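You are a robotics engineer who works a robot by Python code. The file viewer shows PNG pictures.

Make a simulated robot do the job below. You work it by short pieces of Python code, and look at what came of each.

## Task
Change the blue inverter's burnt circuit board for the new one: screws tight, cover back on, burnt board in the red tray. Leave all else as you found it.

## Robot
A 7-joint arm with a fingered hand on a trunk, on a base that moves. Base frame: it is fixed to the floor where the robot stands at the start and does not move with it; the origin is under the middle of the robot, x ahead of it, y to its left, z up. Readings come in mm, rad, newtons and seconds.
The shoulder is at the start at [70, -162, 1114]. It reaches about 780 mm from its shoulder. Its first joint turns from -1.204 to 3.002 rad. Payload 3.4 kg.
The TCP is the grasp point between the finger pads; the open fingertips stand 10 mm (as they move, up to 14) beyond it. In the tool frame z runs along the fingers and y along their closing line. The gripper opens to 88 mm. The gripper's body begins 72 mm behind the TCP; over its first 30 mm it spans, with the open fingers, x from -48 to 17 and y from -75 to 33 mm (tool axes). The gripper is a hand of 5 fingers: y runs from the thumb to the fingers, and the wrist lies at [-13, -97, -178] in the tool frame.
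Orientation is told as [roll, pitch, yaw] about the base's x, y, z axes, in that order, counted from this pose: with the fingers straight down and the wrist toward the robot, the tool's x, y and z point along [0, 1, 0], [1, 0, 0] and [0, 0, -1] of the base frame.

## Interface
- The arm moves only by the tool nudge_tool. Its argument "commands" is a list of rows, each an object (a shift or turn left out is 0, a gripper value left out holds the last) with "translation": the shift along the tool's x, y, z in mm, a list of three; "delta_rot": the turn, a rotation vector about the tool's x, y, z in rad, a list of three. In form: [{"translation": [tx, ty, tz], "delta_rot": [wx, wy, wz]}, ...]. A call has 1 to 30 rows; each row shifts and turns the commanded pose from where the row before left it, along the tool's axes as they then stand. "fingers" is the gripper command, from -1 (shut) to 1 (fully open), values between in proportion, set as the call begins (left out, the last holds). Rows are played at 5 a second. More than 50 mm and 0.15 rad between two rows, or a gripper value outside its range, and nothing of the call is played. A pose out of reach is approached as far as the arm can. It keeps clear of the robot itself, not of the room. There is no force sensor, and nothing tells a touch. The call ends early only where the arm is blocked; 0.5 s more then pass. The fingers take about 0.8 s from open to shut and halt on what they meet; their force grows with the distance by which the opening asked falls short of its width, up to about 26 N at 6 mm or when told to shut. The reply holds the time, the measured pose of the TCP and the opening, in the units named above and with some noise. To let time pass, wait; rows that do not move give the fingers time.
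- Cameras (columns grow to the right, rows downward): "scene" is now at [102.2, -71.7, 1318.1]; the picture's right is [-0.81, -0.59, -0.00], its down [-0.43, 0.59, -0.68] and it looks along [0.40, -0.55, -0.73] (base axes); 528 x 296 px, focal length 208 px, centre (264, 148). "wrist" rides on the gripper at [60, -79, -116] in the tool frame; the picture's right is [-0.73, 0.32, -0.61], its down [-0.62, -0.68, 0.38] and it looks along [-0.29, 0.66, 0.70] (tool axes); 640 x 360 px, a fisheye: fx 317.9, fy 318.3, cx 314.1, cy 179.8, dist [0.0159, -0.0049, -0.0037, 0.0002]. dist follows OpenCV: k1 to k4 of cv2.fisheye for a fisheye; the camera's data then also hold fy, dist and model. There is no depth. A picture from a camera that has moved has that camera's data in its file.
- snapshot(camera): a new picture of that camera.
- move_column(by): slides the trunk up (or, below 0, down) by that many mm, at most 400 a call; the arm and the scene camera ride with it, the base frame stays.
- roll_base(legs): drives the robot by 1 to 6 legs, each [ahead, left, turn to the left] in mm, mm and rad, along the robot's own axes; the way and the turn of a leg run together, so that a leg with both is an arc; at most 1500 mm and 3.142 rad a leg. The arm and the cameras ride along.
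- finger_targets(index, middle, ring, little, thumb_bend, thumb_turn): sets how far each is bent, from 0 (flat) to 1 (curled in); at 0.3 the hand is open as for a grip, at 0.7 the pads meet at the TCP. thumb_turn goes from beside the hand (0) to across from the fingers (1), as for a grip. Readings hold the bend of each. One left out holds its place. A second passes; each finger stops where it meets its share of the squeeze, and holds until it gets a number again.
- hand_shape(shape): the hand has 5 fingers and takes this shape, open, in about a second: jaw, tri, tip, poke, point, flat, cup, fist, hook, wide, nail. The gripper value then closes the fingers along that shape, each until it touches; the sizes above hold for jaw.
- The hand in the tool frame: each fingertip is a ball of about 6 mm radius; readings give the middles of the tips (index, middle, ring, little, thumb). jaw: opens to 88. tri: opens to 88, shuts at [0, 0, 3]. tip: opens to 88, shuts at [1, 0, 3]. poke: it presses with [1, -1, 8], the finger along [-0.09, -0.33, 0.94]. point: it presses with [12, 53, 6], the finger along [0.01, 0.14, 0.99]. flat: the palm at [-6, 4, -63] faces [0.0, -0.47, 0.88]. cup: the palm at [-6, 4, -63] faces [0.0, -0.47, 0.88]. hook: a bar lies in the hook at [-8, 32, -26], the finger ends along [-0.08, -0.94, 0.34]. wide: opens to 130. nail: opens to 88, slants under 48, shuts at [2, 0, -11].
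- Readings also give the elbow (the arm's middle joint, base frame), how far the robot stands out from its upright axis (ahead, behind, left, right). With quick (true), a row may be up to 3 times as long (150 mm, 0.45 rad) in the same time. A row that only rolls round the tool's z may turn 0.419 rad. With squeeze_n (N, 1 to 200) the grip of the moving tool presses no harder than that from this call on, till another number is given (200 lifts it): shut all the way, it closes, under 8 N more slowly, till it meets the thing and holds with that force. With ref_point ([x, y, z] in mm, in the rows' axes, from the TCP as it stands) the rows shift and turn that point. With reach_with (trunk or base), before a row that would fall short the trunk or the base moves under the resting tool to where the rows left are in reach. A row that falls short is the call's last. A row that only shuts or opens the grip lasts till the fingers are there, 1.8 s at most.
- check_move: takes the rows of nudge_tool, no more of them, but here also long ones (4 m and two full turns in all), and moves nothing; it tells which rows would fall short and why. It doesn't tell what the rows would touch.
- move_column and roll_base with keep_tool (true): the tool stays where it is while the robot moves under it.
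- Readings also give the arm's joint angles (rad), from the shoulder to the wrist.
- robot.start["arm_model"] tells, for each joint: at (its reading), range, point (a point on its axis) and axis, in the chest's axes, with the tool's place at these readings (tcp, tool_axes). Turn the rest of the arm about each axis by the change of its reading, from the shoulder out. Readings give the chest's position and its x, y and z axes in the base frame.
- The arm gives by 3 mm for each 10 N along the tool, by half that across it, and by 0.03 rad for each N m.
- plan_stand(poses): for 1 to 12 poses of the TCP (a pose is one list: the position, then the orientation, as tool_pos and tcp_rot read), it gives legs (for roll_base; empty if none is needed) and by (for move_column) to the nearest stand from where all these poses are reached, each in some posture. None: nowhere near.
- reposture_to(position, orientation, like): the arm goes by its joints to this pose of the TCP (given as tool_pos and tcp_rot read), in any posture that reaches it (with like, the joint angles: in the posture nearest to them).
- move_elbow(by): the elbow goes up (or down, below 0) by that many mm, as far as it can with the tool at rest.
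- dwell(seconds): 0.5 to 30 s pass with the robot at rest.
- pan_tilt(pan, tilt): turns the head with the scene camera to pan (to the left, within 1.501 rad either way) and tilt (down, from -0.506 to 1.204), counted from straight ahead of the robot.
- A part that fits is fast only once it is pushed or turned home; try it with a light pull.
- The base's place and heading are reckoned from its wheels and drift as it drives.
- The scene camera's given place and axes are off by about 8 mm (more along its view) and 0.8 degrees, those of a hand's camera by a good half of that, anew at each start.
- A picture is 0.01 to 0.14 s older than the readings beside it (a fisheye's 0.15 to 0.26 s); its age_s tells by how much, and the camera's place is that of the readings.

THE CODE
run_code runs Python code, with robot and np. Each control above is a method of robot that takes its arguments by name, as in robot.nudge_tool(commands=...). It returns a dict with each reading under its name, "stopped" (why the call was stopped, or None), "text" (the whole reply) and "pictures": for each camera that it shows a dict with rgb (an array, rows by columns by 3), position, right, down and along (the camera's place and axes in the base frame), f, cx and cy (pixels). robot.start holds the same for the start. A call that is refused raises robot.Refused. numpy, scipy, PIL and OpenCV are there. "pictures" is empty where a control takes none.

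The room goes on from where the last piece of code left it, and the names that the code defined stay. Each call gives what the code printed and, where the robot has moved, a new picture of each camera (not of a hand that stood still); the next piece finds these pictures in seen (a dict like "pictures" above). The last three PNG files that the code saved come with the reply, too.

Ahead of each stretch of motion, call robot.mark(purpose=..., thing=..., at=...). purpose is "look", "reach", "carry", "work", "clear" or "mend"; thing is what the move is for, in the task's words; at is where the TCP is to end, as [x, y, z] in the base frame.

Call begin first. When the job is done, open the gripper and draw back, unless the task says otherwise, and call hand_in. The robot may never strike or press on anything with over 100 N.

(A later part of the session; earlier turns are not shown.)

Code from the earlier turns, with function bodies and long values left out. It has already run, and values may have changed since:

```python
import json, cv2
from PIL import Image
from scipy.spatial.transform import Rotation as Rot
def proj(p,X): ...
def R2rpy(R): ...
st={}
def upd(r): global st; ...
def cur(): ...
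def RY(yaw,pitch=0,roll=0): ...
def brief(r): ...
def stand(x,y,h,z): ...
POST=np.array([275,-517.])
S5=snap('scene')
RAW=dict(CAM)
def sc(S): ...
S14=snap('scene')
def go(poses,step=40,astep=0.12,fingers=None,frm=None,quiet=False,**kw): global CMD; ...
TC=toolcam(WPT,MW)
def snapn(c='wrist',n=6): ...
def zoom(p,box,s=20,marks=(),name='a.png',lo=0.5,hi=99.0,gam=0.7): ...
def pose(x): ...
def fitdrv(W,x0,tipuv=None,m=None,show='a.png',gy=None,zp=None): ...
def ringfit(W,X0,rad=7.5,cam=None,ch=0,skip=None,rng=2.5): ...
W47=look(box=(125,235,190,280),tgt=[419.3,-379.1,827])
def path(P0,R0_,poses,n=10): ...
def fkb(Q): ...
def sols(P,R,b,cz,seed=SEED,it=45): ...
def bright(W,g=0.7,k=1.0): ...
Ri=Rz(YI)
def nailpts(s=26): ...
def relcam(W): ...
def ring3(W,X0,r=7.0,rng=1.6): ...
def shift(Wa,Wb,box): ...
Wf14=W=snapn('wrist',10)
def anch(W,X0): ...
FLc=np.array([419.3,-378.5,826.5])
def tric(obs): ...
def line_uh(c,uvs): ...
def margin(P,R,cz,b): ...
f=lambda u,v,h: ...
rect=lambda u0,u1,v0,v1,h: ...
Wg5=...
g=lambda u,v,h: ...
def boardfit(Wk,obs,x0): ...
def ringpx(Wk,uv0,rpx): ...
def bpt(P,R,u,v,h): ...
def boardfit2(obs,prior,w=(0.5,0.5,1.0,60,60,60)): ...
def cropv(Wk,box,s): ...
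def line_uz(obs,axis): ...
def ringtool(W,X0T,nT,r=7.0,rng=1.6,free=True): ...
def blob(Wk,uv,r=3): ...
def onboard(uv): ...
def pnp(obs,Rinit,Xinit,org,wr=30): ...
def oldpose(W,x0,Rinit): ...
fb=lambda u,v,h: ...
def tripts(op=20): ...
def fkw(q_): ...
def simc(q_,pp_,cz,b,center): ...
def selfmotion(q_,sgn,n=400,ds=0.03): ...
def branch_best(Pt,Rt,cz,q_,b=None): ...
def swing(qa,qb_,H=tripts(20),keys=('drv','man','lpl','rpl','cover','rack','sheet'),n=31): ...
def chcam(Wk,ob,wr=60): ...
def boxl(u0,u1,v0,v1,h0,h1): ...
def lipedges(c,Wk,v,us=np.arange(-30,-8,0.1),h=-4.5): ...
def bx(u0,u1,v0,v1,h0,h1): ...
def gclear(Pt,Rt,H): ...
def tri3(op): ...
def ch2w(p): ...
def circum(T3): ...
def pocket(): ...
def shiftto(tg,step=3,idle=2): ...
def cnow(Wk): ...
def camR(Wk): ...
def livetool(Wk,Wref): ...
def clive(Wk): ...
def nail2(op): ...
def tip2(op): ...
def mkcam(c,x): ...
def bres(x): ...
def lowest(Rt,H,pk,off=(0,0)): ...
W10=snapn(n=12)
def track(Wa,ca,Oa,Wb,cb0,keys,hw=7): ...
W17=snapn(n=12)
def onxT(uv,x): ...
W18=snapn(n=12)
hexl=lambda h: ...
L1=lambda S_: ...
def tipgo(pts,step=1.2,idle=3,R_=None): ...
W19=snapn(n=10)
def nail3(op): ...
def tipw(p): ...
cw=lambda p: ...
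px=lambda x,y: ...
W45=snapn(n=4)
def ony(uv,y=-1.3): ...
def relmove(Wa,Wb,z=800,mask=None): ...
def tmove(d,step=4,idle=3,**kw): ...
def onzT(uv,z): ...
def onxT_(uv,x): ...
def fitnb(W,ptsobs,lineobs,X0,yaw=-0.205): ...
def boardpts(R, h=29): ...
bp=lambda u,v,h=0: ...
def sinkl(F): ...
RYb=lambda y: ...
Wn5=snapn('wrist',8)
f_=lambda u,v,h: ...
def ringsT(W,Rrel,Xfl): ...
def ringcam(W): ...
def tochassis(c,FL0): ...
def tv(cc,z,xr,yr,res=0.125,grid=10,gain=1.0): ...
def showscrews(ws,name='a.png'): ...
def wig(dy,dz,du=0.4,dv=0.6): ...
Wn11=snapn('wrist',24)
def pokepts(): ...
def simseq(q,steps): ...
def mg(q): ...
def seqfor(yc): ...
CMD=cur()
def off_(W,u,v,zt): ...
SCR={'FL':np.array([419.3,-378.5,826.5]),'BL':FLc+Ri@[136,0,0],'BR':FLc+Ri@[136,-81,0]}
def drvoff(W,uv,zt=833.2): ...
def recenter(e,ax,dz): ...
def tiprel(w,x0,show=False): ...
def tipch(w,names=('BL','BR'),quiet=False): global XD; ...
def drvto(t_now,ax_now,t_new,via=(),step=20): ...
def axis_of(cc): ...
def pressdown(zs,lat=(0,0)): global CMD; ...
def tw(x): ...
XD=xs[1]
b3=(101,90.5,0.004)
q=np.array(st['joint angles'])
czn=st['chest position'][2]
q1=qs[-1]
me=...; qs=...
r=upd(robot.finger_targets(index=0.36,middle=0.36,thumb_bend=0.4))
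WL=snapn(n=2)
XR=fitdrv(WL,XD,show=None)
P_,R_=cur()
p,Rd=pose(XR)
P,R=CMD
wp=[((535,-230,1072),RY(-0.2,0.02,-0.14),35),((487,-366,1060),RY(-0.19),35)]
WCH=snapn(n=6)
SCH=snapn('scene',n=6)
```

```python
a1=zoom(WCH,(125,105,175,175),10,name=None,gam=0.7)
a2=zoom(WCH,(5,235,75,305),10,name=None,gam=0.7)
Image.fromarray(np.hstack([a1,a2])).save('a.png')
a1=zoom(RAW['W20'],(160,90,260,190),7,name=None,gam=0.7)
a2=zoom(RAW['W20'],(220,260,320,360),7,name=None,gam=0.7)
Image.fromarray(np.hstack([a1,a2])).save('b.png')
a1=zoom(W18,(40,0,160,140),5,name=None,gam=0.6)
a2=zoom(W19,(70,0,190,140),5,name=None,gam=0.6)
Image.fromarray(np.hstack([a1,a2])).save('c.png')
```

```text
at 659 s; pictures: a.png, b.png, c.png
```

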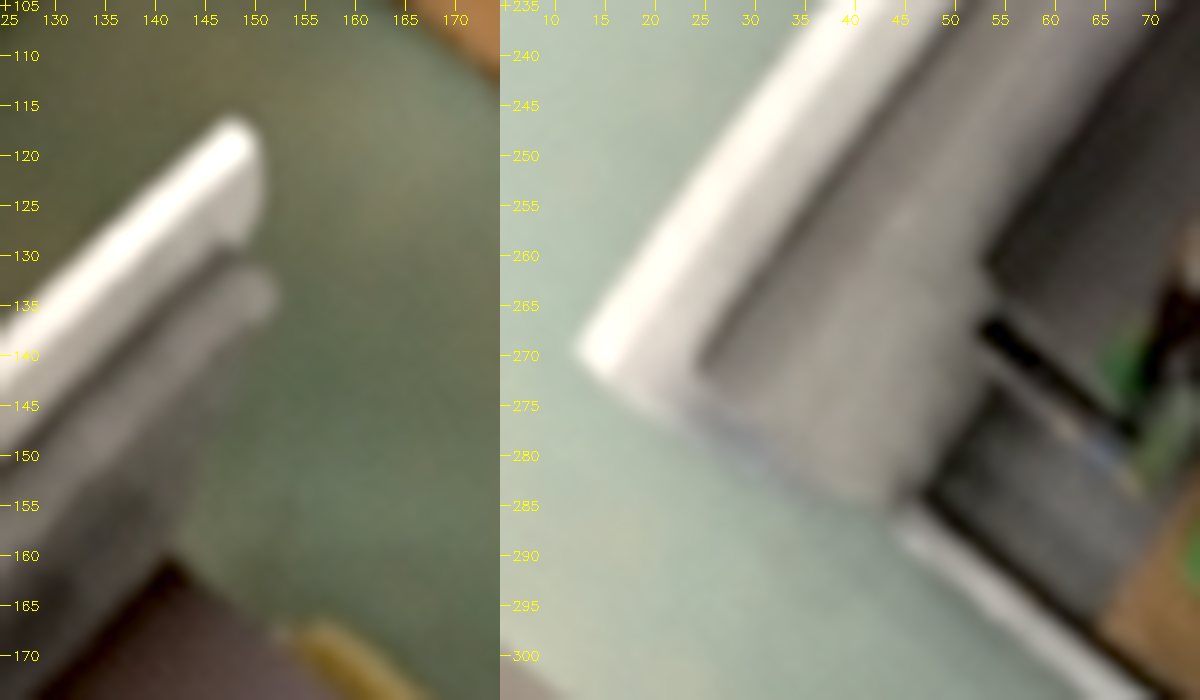

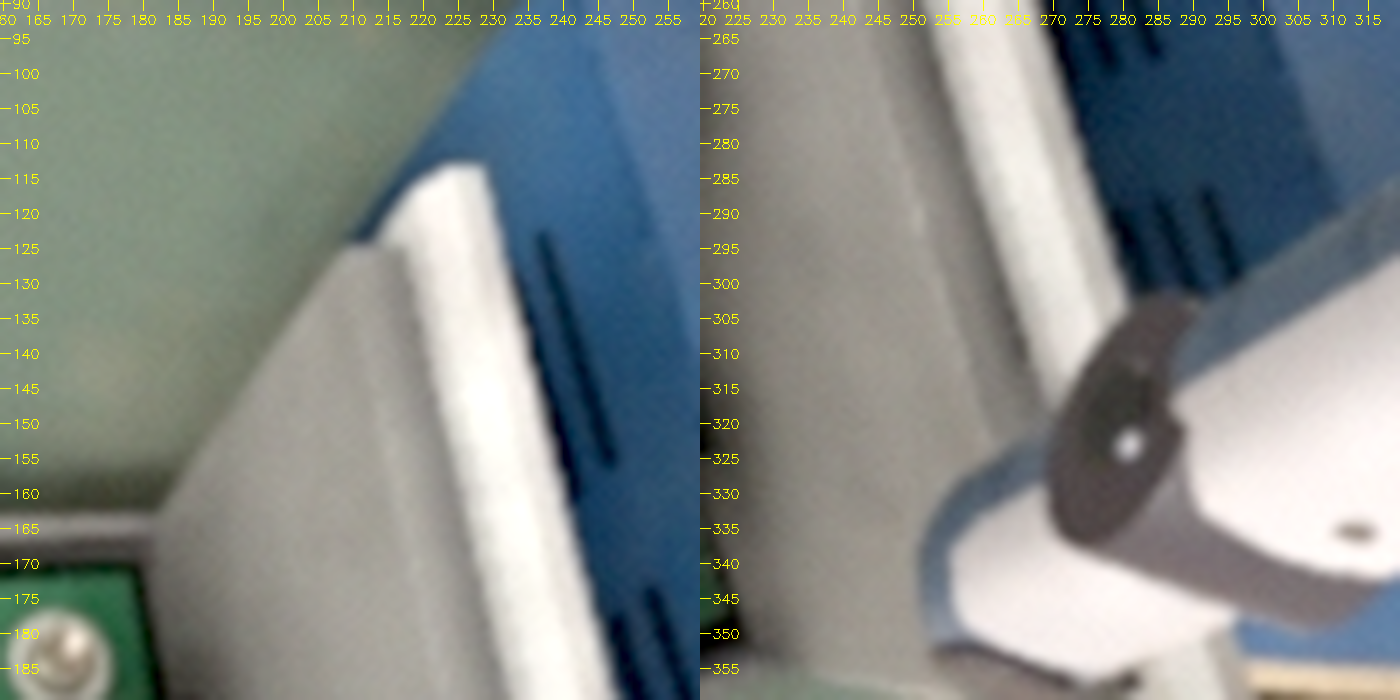

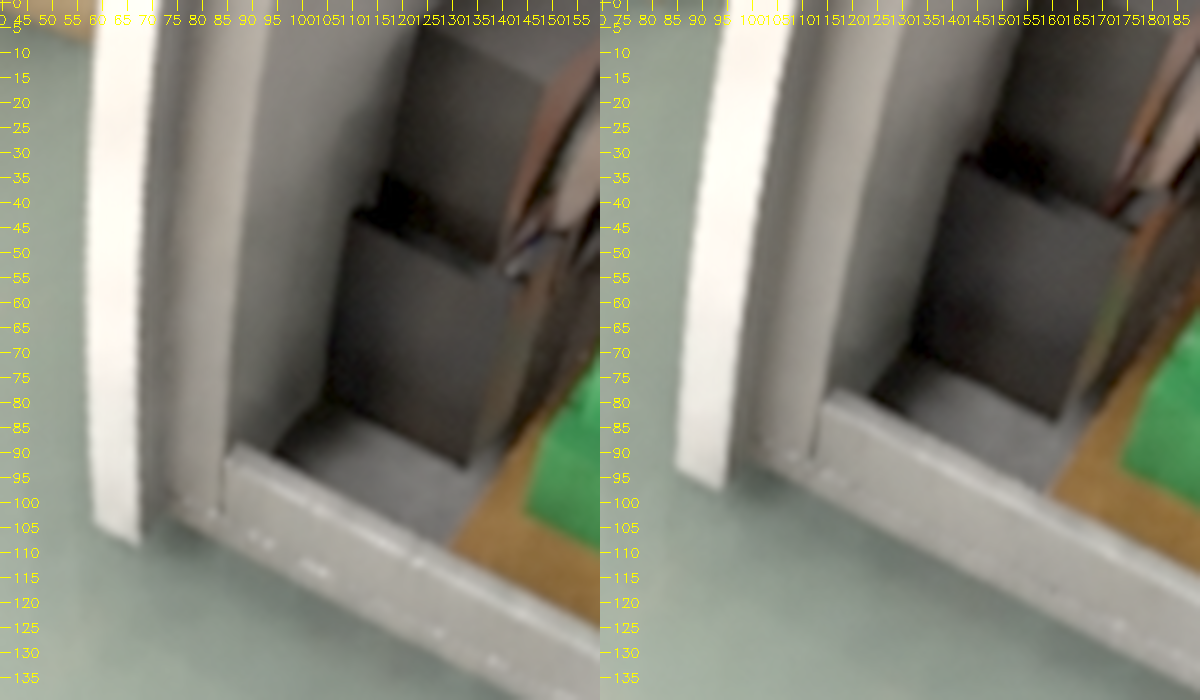

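```python
from scipy.ndimage import map_coordinates, gaussian_filter
def camin(W,x=np.zeros(6),org=None,Ro=None):
    """wrist camera in the chassis frame: reading, then a shift x[:3] and a turn x[3:] about the camera"""
    org=FLc if org is None else org; Ro=Ri if Ro is None else Ro
    P,R=W['tcp']; c=dict(TC); D=Rot.from_rotvec(x[3:]).as_matrix()
    c['position']=Ro.T@(P+R@TC['position']-org)+x[:3]
    for k in ('right','down','along'): c[k]=D@Ro.T@R@TC[k]
    c['rgb']=bright(W,0.6)['rgb'] if False else W['rgb']; return c
GM=dict(uc=65.8,vc=24.4,gF=129.5,tF=4.,wF=95.,hF=76.5,tI=4.,wI=90.,hI=66.,hL=-8.,tL=3.,hB=-26.5)
def chl(g):
    L={}
    for nm,s in (('L',1),('R',-1)):
        vi=g['vc']+s*g['gF']; vo=vi+s*g['tF']; vn=vi-s*g['tI']; u0,u1=g['uc']-g['wF'],g['uc']+g['wF']; a0,a1=g['uc']-g['wI'],g['uc']+g['wI']
        L[nm+'Fo']=((u0,vo,g['hF']),(u1,vo,g['hF'])); L[nm+'Fi']=((u0,vi,g['hF']),(u1,vi,g['hF']))
        L[nm+'Ij']=((a0,vi,g['hI']),(a1,vi,g['hI'])); L[nm+'In']=((a0,vn,g['hI']),(a1,vn,g['hI']))
        for e,u,a in (('f',u0,a0),('b',u1,a1)):
            L[nm+'Ft'+e]=((u,vi,g['hF']),(u,vo,g['hF']))
            L[nm+'Fvi'+e]=((u,vi,g['hF']),(u,vi,g['hB'])); L[nm+'Fvo'+e]=((u,vo,g['hF']),(u,vo,g['hB']))
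            L[nm+'It'+e]=((a,vi,g['hI']),(a,vn,g['hI'])); L[nm+'Iv'+e]=((a,vn,g['hI']),(a,vn,g['hL']))
    for e,s in (('f',-1),('b',1)):
        a=g['uc']+s*g['wI']; v0,v1=g['vc']-g['gF']+g['tI'],g['vc']+g['gF']-g['tI']
        L['lipo'+e]=((a,v0,g['hL']),(a,v1,g['hL'])); L['lipi'+e]=((a-s*g['tL'],v0,g['hL']),(a-s*g['tL'],v1,g['hL']))
    return {k:np.array(v,float) for k,v in L.items()}
def ov(W,c,L,box,s,name=None,gam=0.65,pts=()):
    im=zoom(W,box,s,name=None,gam=gam); o=np.array(box[:2])
    for k,l in (L.items() if isinstance(L,dict) else enumerate(L)):
        D=np.linspace(l[0],l[1],25); uv=(proj(c,D)+0.5-o)*s-0.5
        cv2.polylines(im,[np.round(uv*8).astype(np.int32)],False,(255,0,0),1,cv2.LINE_AA,3)
    for p in pts:
        uv=(np.array(p)+0.5-o)*s-0.5; cv2.circle(im,(int(round(uv[0])),int(round(uv[1]))),2,(0,255,0),-1)
    if name: Image.fromarray(im).save(name)
    return im
c=relcam(WCH); o=[]
for nm in ('FL','BL','BR'):
    rf=ringfit(WCH,SCR[nm],7.0,cam=c,rng=3.5); o.append((Ri.T@(SCR[nm]-FLc),rf[2])); print(nm,Ri.T@(rf[0]-FLc),rf[1:],o[-1][0])
OCH=o; cch=chcam(WCH,o,wr=100)
ov(WCH,cch,chl(GM),(0,100,350,360),4,'a.png')
cands=[k for k,v in globals().items() if isinstance(v,dict) and 'tcp' in v and 'rgb' in v and v['rgb'].shape[1]==640 and 'tool' not in v and np.linalg.norm(v['tcp'][0][:2]-[470,-370])<150]
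print([(k,globals()[k]['tcp'][0].round().tolist()) for k in cands])
```

```text
FL [-1.115  0.861  0.   ] (np.float64(7.204119716919287), array([168.437, 352.162]), np.float64(0.07094336867615603), 48) [0. 0. 0.]
BL [135.688   0.83    0.   ] (np.float64(7.230127536570573), array([225.307, 250.67 ]), np.float64(0.08476404280984973), 48) [136.   0.   0.]
BR [135.395 -80.209   0.   ] (np.float64(6.997881515594797), array([276.893, 286.652]), np.float64(0.09531571484683354), 48) [136. -81.   0.]
tool in chassis [ 66.7  20.9 232.9] by reading [ 65.6  22.  234.4] rot [ 0.  0. -0.] [-0.  -0.1 -0.1  0.1  0.1 -0.   0.   0.  -0. ]
[('WP', [419.0, -371.0, 1005.0]), ('Wc', [548.0, -403.0, 1010.0]), ('W10', [411.0, -361.0, 823.0]), ('W11', [412.0, -363.0, 817.0]), ('W12', [412.0, -362.0, 820.0]), ('W13', [412.0, -362.0, 820.0]), ('W14', [412.0, -362.0, 817.0]), ('W15', [411.0, -364.0, 817.0]), ('W16', [412.0, -362.0, 822.0]), ('W17', [410.0, -366.0, 855.0]), ('W18', [367.0, -357.0, 843.0]), ('W19', [362.0, -343.0, 834.0]), ('W20', [367.0, -343.0, 826.0]), ('W21', [377.0, -345.0, 824.0]), ('W22', [396.0, -344.0, 824.0]), ('W23', [409.0, -362.0, 823.0]), ('W24', [420.0, -389.0, 846.0]), ('W25', [411.0, -349.0, 829.0]), ('W26', [427.0, -389.0, 847.0]), ('W27', [466.0, -390.0, 827.0]), ('W28', [462.0, -391.0, 813.0]), ('W29', [464.0, -391.0, 810.0]), ('W30', [464.0, -391.0, 810.0]), ('W31', [465.0, -390.0, 822.0]), ('W32', [465.0, -390.0, 822.0]), ('W33', [474.0, -415.0, 812.0]), ('W34', [461.0, -385.0, 846.0]), ('W35', [461.0, -385.0, 846.0]), ('W36', [461.0, -386.0, 826.0]), ('W37', [461.0, -386.0, 826.0]), ('Wa', [540.0, -481.0, 1010.0]), ('Wb', [548.0, -403.0, 1010.0]), ('W38', [462.0, -386.0, 834.0]), ('W39', [478.0, -398.0, 846.0]), ('W40', [479.0, -400.0, 829.0]), ('W41', [480.0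, -400.0, 811.0]), ('W42', [479.0, -400.0, 811.0]), ('W43', [479.0, -400.0, 819.0]), ('W44', [479.0, -400.0, 819.0]), ('W45', [479.0, -401.0, 949.0]), ('W45b', [418.0, -378.0, 1037.0]), ('W46', [479.0, -401.0, 949.0]), ('W47', [425.0, -377.0, 1064.0]), ('W53', [547.0, -399.0, 1024.0]), ('W54', [552.0, -403.0, 874.0]), ('W55', [552.0, -404.0, 841.0]), ('W56', [551.0, -405.0, 837.0]), ('W57', [552.0, -406.0, 840.0]), ('W57b', [552.0, -406.0, 840.0]), ('W58', [552.0, -405.0, 836.0]), ('W59', [552.0, -406.0, 836.0]), ('W60', [551.0, -405.0, 838.0]), ('W61', [551.0, -405.0, 864.0]), ('W62', [552.0, -405.0, 859.0]), ('W63', [550.0, -407.0, 825.0]), ('W64', [550.0, -406.0, 821.0]), ('W65', [551.0, -407.0, 820.0]), ('W66', [551.0, -407.0, 851.0]), ('Wk', [414.0, -358.0, 851.0]), ('Wf1', [414.0, -382.0, 866.0]), ('Wf2', [416.0, -382.0, 829.0]), ('Wf3', [415.0, -381.0, 825.0]), ('Wf4', [417.0, -382.0, 824.0]), ('Wf5', [414.0, -383.0, 852.0]), ('Wf6', [415.0, -381.0, 824.0]), ('Wf7', [416.0, -383.0, 824.0]), ('Wf8', [415.0, -381.0, 823.0]), ('Wf9', [416.0, -384.0, 823.0]), ('Wf10', [415.0, -384.0, 828.0]), ('Wf11', [415.0, -384.0, 828.0]), ('Wf12', [413.0, -385.0, 832.0]), ('Wf13', [413.0, -385.0, 832.0]), ('Wf14', [416.0, -372.0, 902.0]), ('Wg1', [477.0, -425.0, 924.0]), ('Wg2', [481.0, -432.0, 875.0]), ('Wg3', [478.0, -430.0, 856.0]), ('Wg4', [479.0, -430.0, 875.0]), ('Wg5', [519.0, -401.0, 1086.0]), ('Wn5', [474.0, -434.0, 967.0]), ('Wn6', [476.0, -432.0, 880.0]), ('Wn7', [476.0, -433.0, 862.0]), ('Wn8', [475.0, -431.0, 857.0]), ('Wn9', [474.0, -431.0, 856.0]), ('Wn10', [474.0, -431.0, 854.0]), ('Wn11', [460.0, -401.0, 954.0]), ('Wpre', [554.0, -406.0, 1016.0]), ('Wx', [555.0, -401.0, 1011.0]), ('Wp_', [555.0, -403.0, 1008.0]), ('w_', [444.0, -253.0, 1047.0]), ('WCH', [488.0, -369.0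, 1061.0])]
at 659 s; pictures: a.png
```

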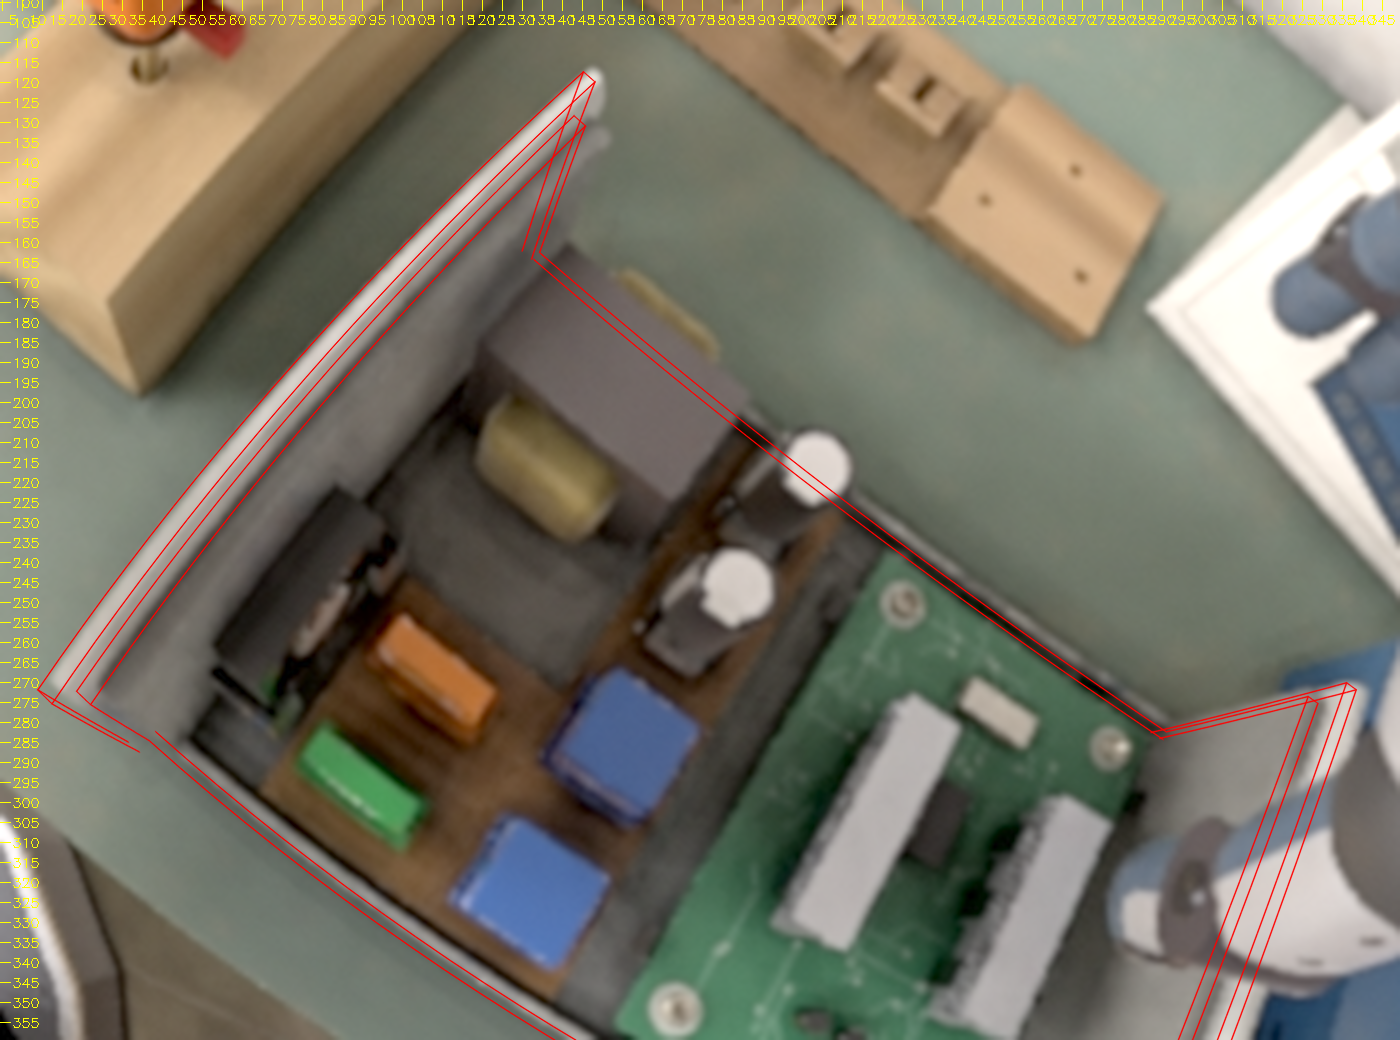

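```python
GM.update(uc=68.)
VW={'W45':W45,'W47':W47,'Wn11':Wn11,'Wn5':Wn5,'Wf14':Wf14,'Wg5':Wg5,'R20':RAW['W20'],'R21':RAW['W21'],'R22':RAW['W22'],'W17':W17,'W18':W18,'W10':W10}
ims=[]
for k,w in VW.items():
    im=ov(w,camin(w),chl(GM),(0,0,420,360),1.5,gam=0.6); cv2.putText(im,k,(40,50),0,0.8,(0,255,255),2); ims.append(im)
Image.fromarray(np.vstack([np.hstack(ims[i:i+2]) for i in range(0,6,2)])).save('a.png')
Image.fromarray(np.vstack([np.hstack(ims[i:i+2]) for i in range(6,12,2)])).save('b.png')
```

```text
at 659 s; pictures: a.png, b.png
```

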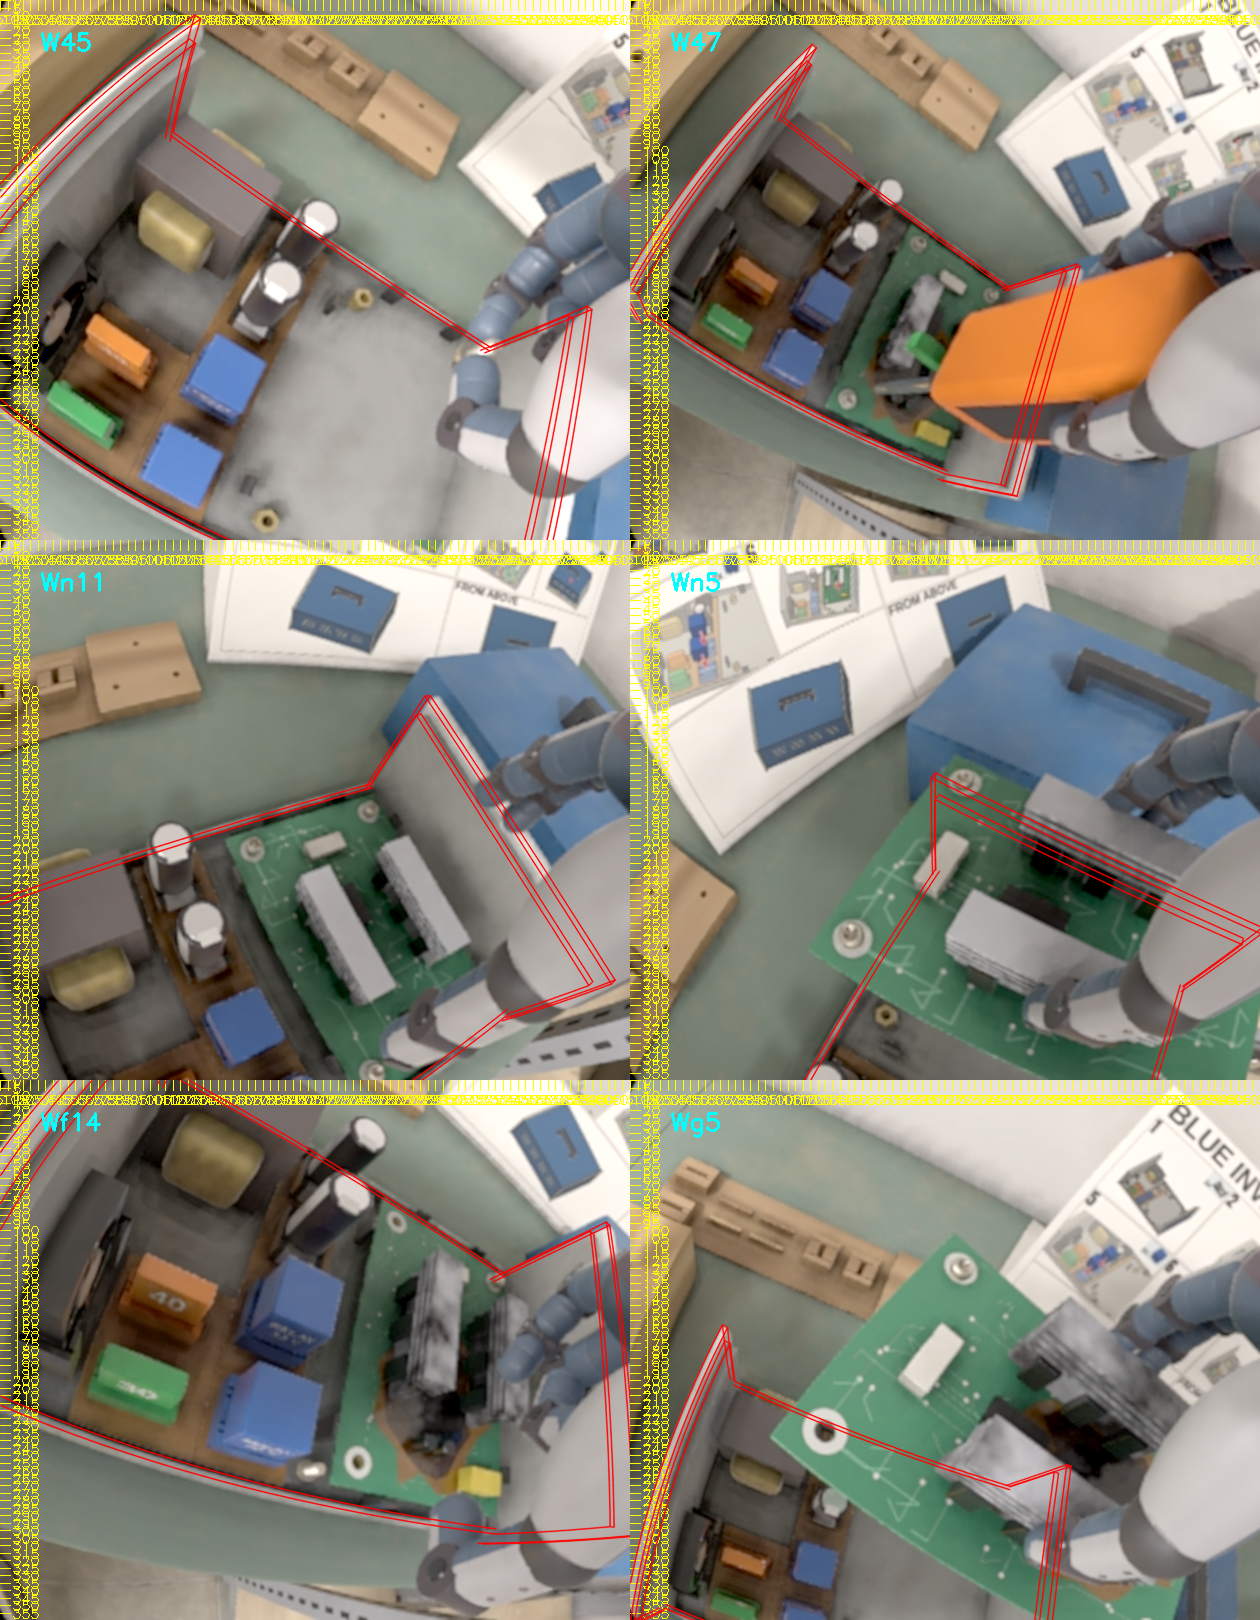

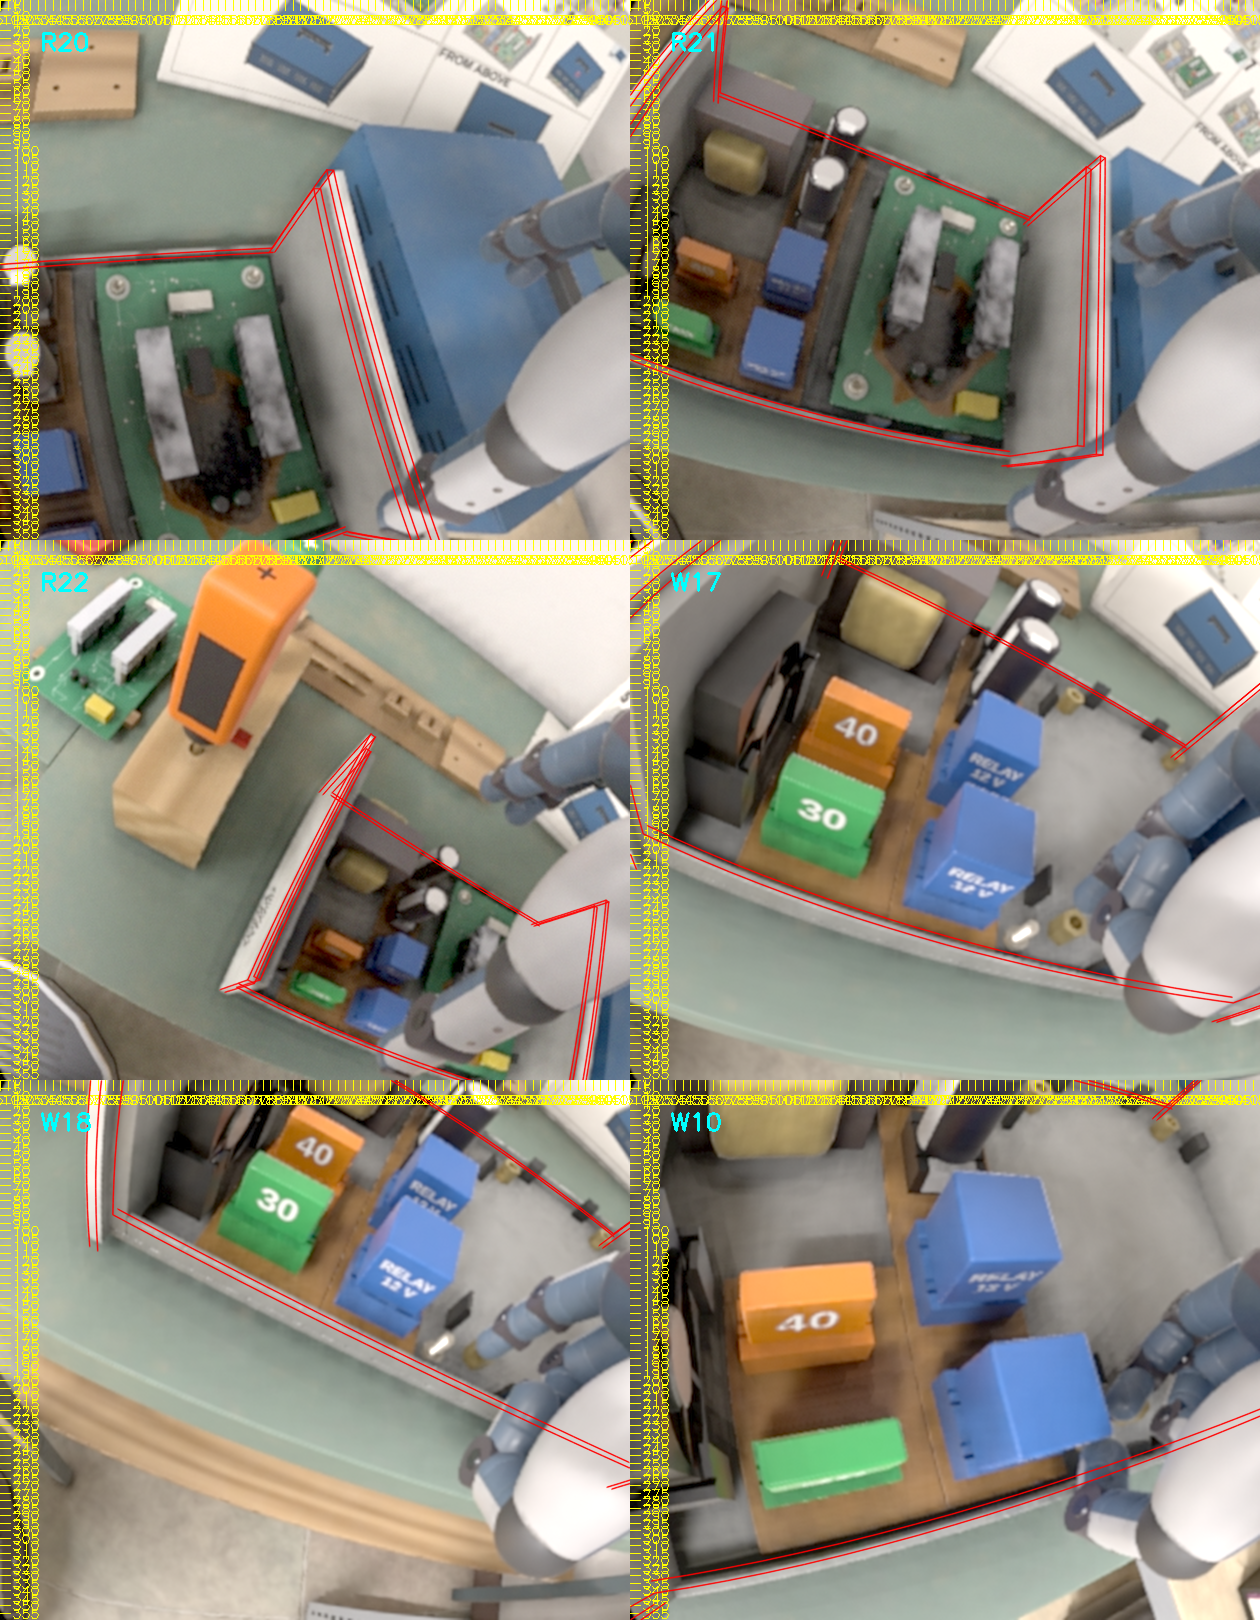

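```python
print(st['shape'],st['bend'])
CM=dict(L=258.,W=186.,H=82.,hl=97.,hw=14.,hh=35.,hb=11.,hp=11.)
def cvl(m):
    a,b,H=m['W']/2,m['L']/2,m['H']; w,l,h,hb,hp=m['hw']/2,m['hl']/2,m['hh'],m['hb'],m['hp']; L={}
    L['tL']=((-a,b,0),(a,b,0)); L['tR']=((-a,-b,0),(a,-b,0)); L['tF']=((-a,-b,0),(-a,b,0)); L['tB']=((a,-b,0),(a,b,0))
    for e,x in (('F',-a),('B',a)):
        L['b'+e]=((x,-b,-H),(x,b,-H)); L['v'+e+'L']=((x,b,0),(x,b,-H)); L['v'+e+'R']=((x,-b,0),(x,-b,-H))
    for e,x in (('F',-w),('B',w)):
        L['h'+e+'t']=((x,-l,h),(x,l,h)); L['h'+e+'b']=((x,-l+hp,h-hb),(x,l-hp,h-hb))
        for f_,s in (('L',1),('R',-1)):
            L['p'+e+f_+'o']=((x,s*l,0),(x,s*l,h)); L['p'+e+f_+'i']=((x,s*(l-hp),0),(x,s*(l-hp),h-hb))
    for f_,s in (('L',1),('R',-1)):
        L['he'+f_]=((-w,s*l,h),(w,s*l,h)); L['pf'+f_+'i']=((-w,s*(l-hp),0),(w,s*(l-hp),0))
    return {k:np.array(v,float) for k,v in L.items()}
def plc(L,p,R): return {k:p+v@R.T for k,v in L.items()}
Rcv=Rot.from_euler('z',-98.6,degrees=True).as_matrix(); pcv=np.array([458,-633,883.])
ov(SCH,sc(SCH),plc(cvl(CM),pcv,Rcv),(325,115,425,205),10,'a.png')
ov(Wn5,relcam(Wn5),plc(cvl(CM),pcv,Rcv),(170,20,430,200),5,'b.png')
w=RAW['W7']; ov(w,relcam(w),plc(cvl(CM),np.array([488.5,-367,897]),Ri),(0,0,460,360),3,'c.png')
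```

```text
fingers [0.36, 0.36, 0.36, 0.38, 0.42, 1.0]
at 659 s; pictures: a.png, b.png, c.png
```

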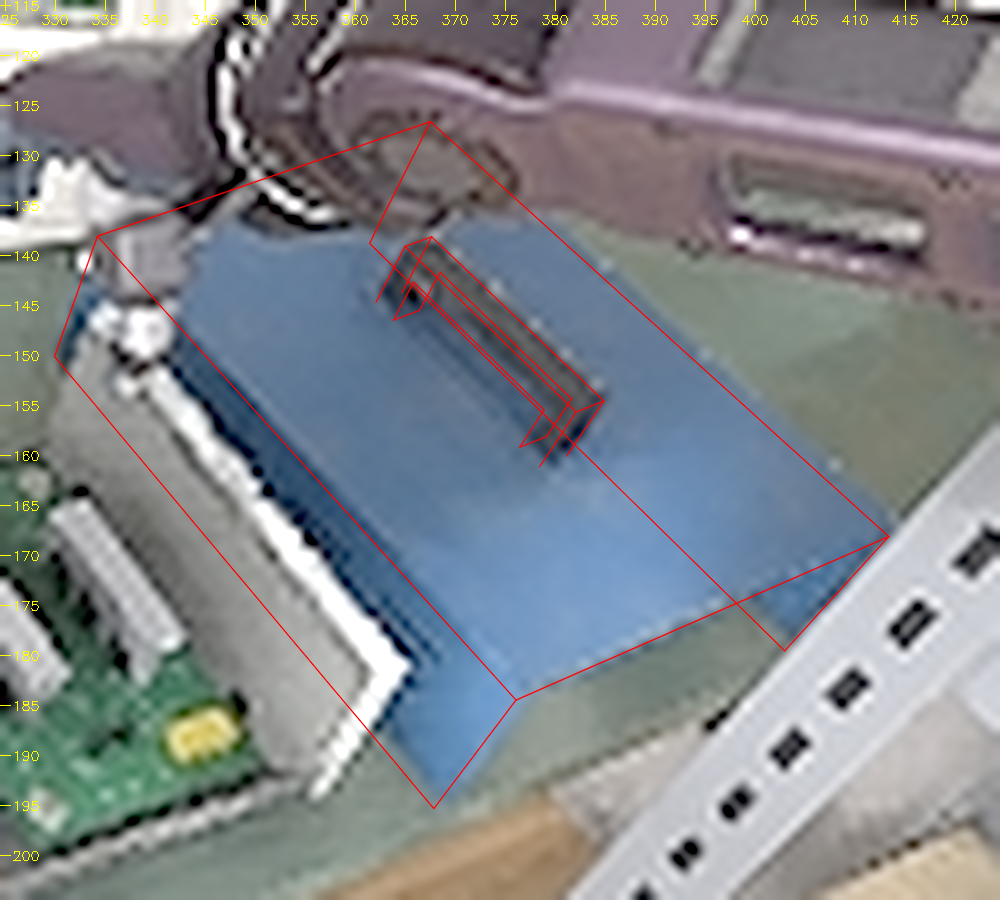

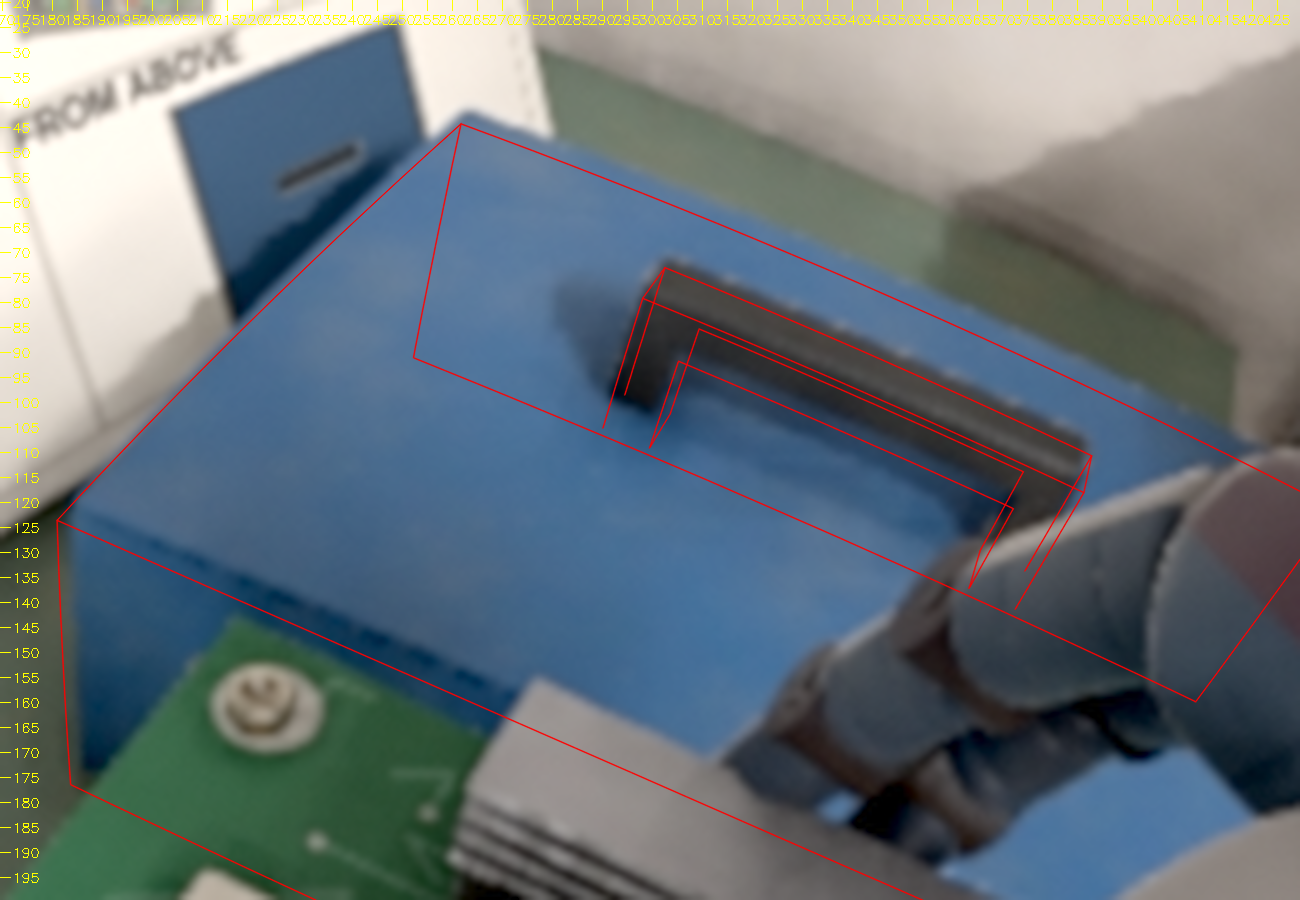

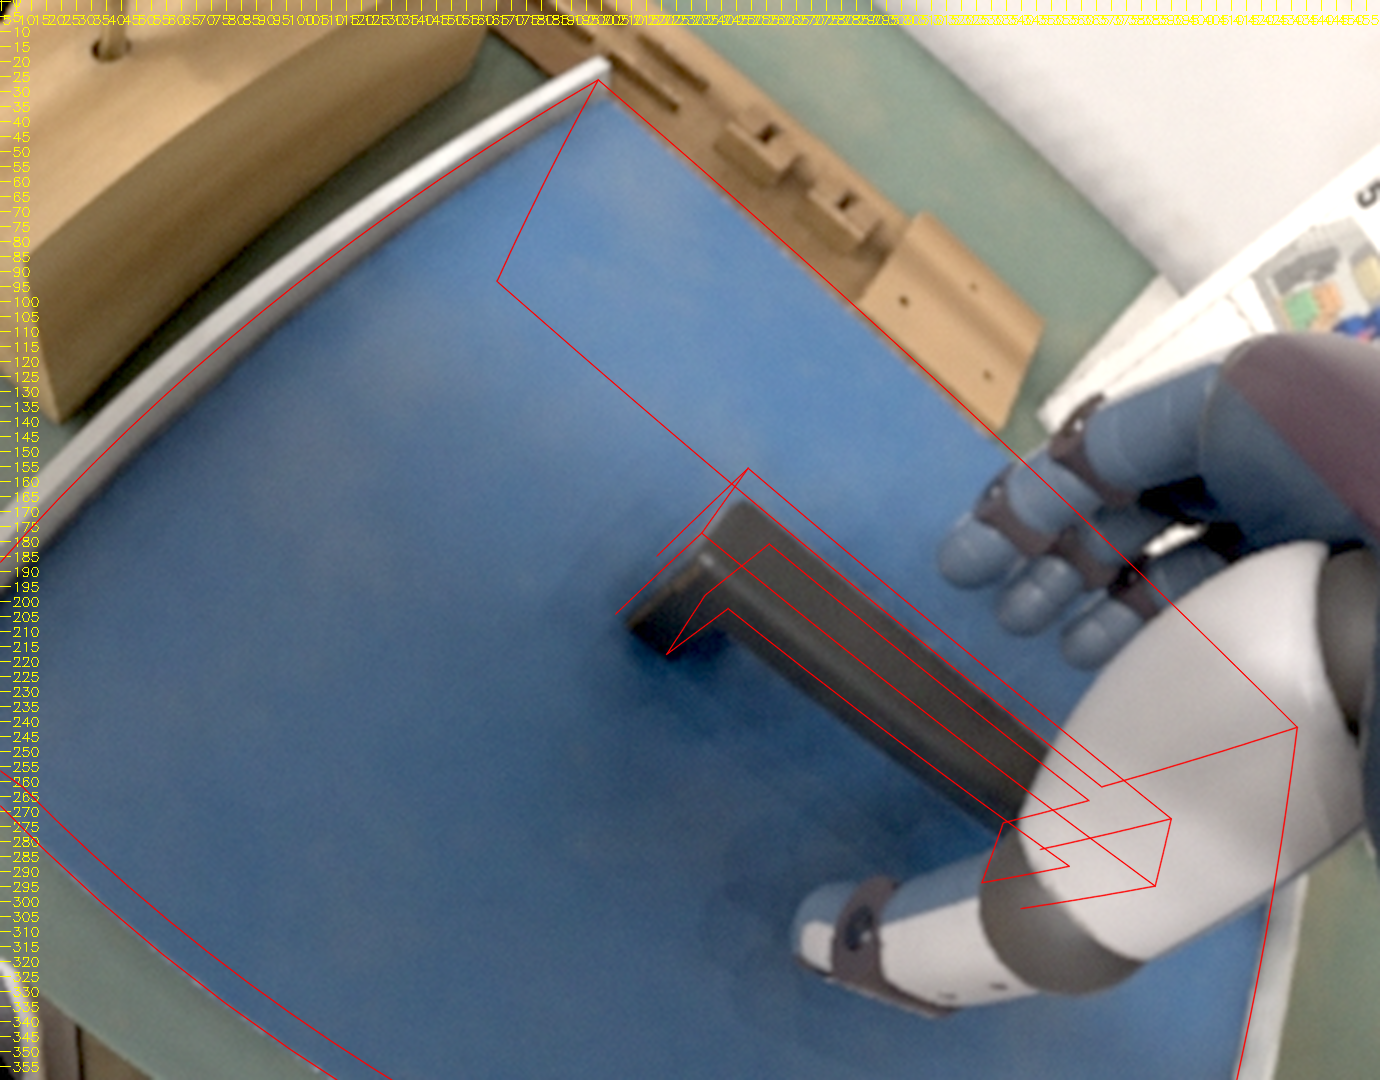

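```python
q=np.array(st['joint angles']); P,R=CMD
def links(q,cz):
    C,CR=stand(*b3,cz); p,Rr,pts,axs=fkb(q[None]); return pts[0]@CR.T+C
wp=[((480,-480,1075),RY(-0.85)),((458,-633,1085),RY(-1.72))]
pp=path(P,R,wp,n=5)
for ctr in (0,0.02):
    qs,me=simc(q,pp,czn,b3,ctr)
    for x,(p_,r_) in zip(qs,pp):
        Lk=links(x,czn); segs=np.concatenate([np.linspace(Lk[i],Lk[i+1],10) for i in range(6)])
        print(p_.round(),x.round(2),'elb',Lk[3].round(),'wr',Lk[5].round(),'post dist',np.linalg.norm(segs[:,:2]-[275,-517],axis=1).min().round())
    print()
for p_,r_ in pp[1::2]:
    Q,W_,m=sols(p_,r_,b3,czn); k=(Q[:,2]<0)&(m>0.1); print(p_.round(), 'elbow post dist range',np.linalg.norm(W_[k,3,:2]-[275,-517],axis=1).min().round(), 'min y',W_[k,3,1].min().round())
```

```text
[ 486. -389. 1063.] [ 1.7   1.74 -2.11  1.85  0.96 -0.65  0.77] elb [ 148. -378. 1342.] wr [ 390. -370. 1241.] post dist 128.0
[ 484. -412. 1066.] [ 1.72  1.74 -2.1   1.81  0.93 -0.7   0.88] elb [ 148. -378. 1342.] wr [ 392. -381. 1244.] post dist 123.0
[ 483. -434. 1069.] [ 1.73  1.73 -2.1   1.76  0.91 -0.75  0.98] elb [ 151. -379. 1342.] wr [ 395. -391. 1247.] post dist 118.0
[ 481. -457. 1072.] [ 1.74  1.71 -2.1   1.71  0.9  -0.8   1.07] elb [ 156. -379. 1343.] wr [ 400. -403. 1250.] post dist 112.0
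[ 480. -480. 1075.] [ 1.75  1.69 -2.1   1.64  0.9  -0.85  1.15] elb [ 163. -379. 1344.] wr [ 406. -416. 1253.] post dist 106.0
[ 476. -511. 1077.] [ 1.75  1.65 -2.11  1.53  0.92 -0.9   1.25] elb [ 174. -379. 1346.] wr [ 414. -434. 1255.] post dist 97.0
[ 471. -541. 1079.] [ 1.75  1.6  -2.12  1.4   0.95 -0.94  1.33] elb [ 190. -379. 1348.] wr [ 424. -456. 1257.] post dist 90.0
[ 467. -572. 1081.] [ 1.73  1.53 -2.14  1.24  1.03 -0.97  1.4 ] elb [ 212. -377. 1351.] wr [ 435. -479. 1259.] post dist 86.0
[ 462. -602. 1083.] [ 1.69  1.43 -2.16  1.02  1.15 -0.97  1.42] elb [ 241. -372. 1352.] wr [ 447. -506. 1261.] post dist 87.0
[ 458. -633. 1085.] [ 1.57  1.28 -2.17  0.68  1.38 -0.96  1.36] elb [ 284. -358. 1344.] wr [ 460. -535. 1263.] post dist 103.0

[ 486. -389. 1063.] [ 1.64  1.73 -2.06  1.85  0.96 -0.64  0.78] elb [ 149. -379. 1345.] wr [ 390. -370. 1241.] post dist 128.0
[ 484. -412. 1066.] [ 1.6   1.73 -2.01  1.81  0.93 -0.68  0.9 ] elb [ 150. -379. 1347.] wr [ 392. -381. 1244.] post dist 123.0
[ 483. -434. 1069.] [ 1.56  1.72 -1.96  1.76  0.91 -0.72  1.01] elb [ 154. -379. 1349.] wr [ 395. -391. 1247.] post dist 117.0
[ 481. -457. 1072.] [ 1.52  1.7  -1.92  1.71  0.9  -0.77  1.1 ] elb [ 159. -379. 1351.] wr [ 400. -403. 1250.] post dist 111.0
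[ 480. -480. 1075.] [ 1.48  1.68 -1.87  1.64  0.91 -0.82  1.18] elb [ 166. -380. 1352.] wr [ 407. -416. 1253.] post dist 105.0
[ 476. -511. 1077.] [ 1.45  1.64 -1.83  1.53  0.93 -0.88  1.27] elb [ 177. -380. 1352.] wr [ 414. -434. 1255.] post dist 97.0
[ 471. -541. 1079.] [ 1.41  1.6  -1.8   1.4   0.96 -0.93  1.34] elb [ 191. -379. 1351.] wr [ 424. -456. 1257.] post dist 90.0
[ 467. -572. 1081.] [ 1.38  1.53 -1.76  1.24  1.01 -0.98  1.38] elb [ 210. -377. 1347.] wr [ 435. -479. 1259.] post dist 85.0
[ 462. -602. 1083.] [ 1.35  1.45 -1.73  1.02  1.08 -1.02  1.39] elb [ 236. -372. 1341.] wr [ 447. -506. 1261.] post dist 85.0
[ 458. -633. 1085.] [ 1.32  1.3  -1.7   0.68  1.17 -1.04  1.33] elb [ 276. -360. 1329.] wr [ 460. -535. 1263.] post dist 98.0

[ 484. -412. 1066.] elbow post dist range 162.0 min y -379.0
[ 481. -457. 1072.] elbow post dist range 161.0 min y -380.0
[ 476. -511. 1077.] elbow post dist range 157.0 min y -380.0
[ 467. -572. 1081.] elbow post dist range 151.0 min y -377.0
[ 458. -633. 1085.] elbow post dist range 157.0 min y -360.0
at 659 s; pictures: none, as the robot has not moved
```

```python
print(POST)
def postl(x0,x1,y0,y1): return [np.array([(x,y,500),(x,y,1500)],float) for x,y in ((x0,y0),(x0,y1),(x1,y0),(x1,y1))]
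PLs=[np.array([(275,-517,500),(275,-517,1500)],float)]
ims=[]
for s_ in (SCH,S5,S14):
    print(s_['position'])
    ims.append(ov(s_,sc(s_),PLs,(328,20,528,270),3.2,gam=0.8))
Image.fromarray(np.hstack(ims)).save('a.png')
ims=[]
for w in (W47,RAW['W21']):
    ims.append(ov(w,relcam(w),PLs+[np.array([(275,-517,0),(275,-517,500)],float)],(80,260,420,360),4,gam=0.8))
Image.fromarray(np.vstack(ims)).save('b.png')
```

```text
[ 275. -517.]
[ 222.1   43.7 1561.5]
[ 249.3   41.2 1441.1]
[ 248.9   41.7 1438.2]
at 659 s; pictures: a.png, b.png
```

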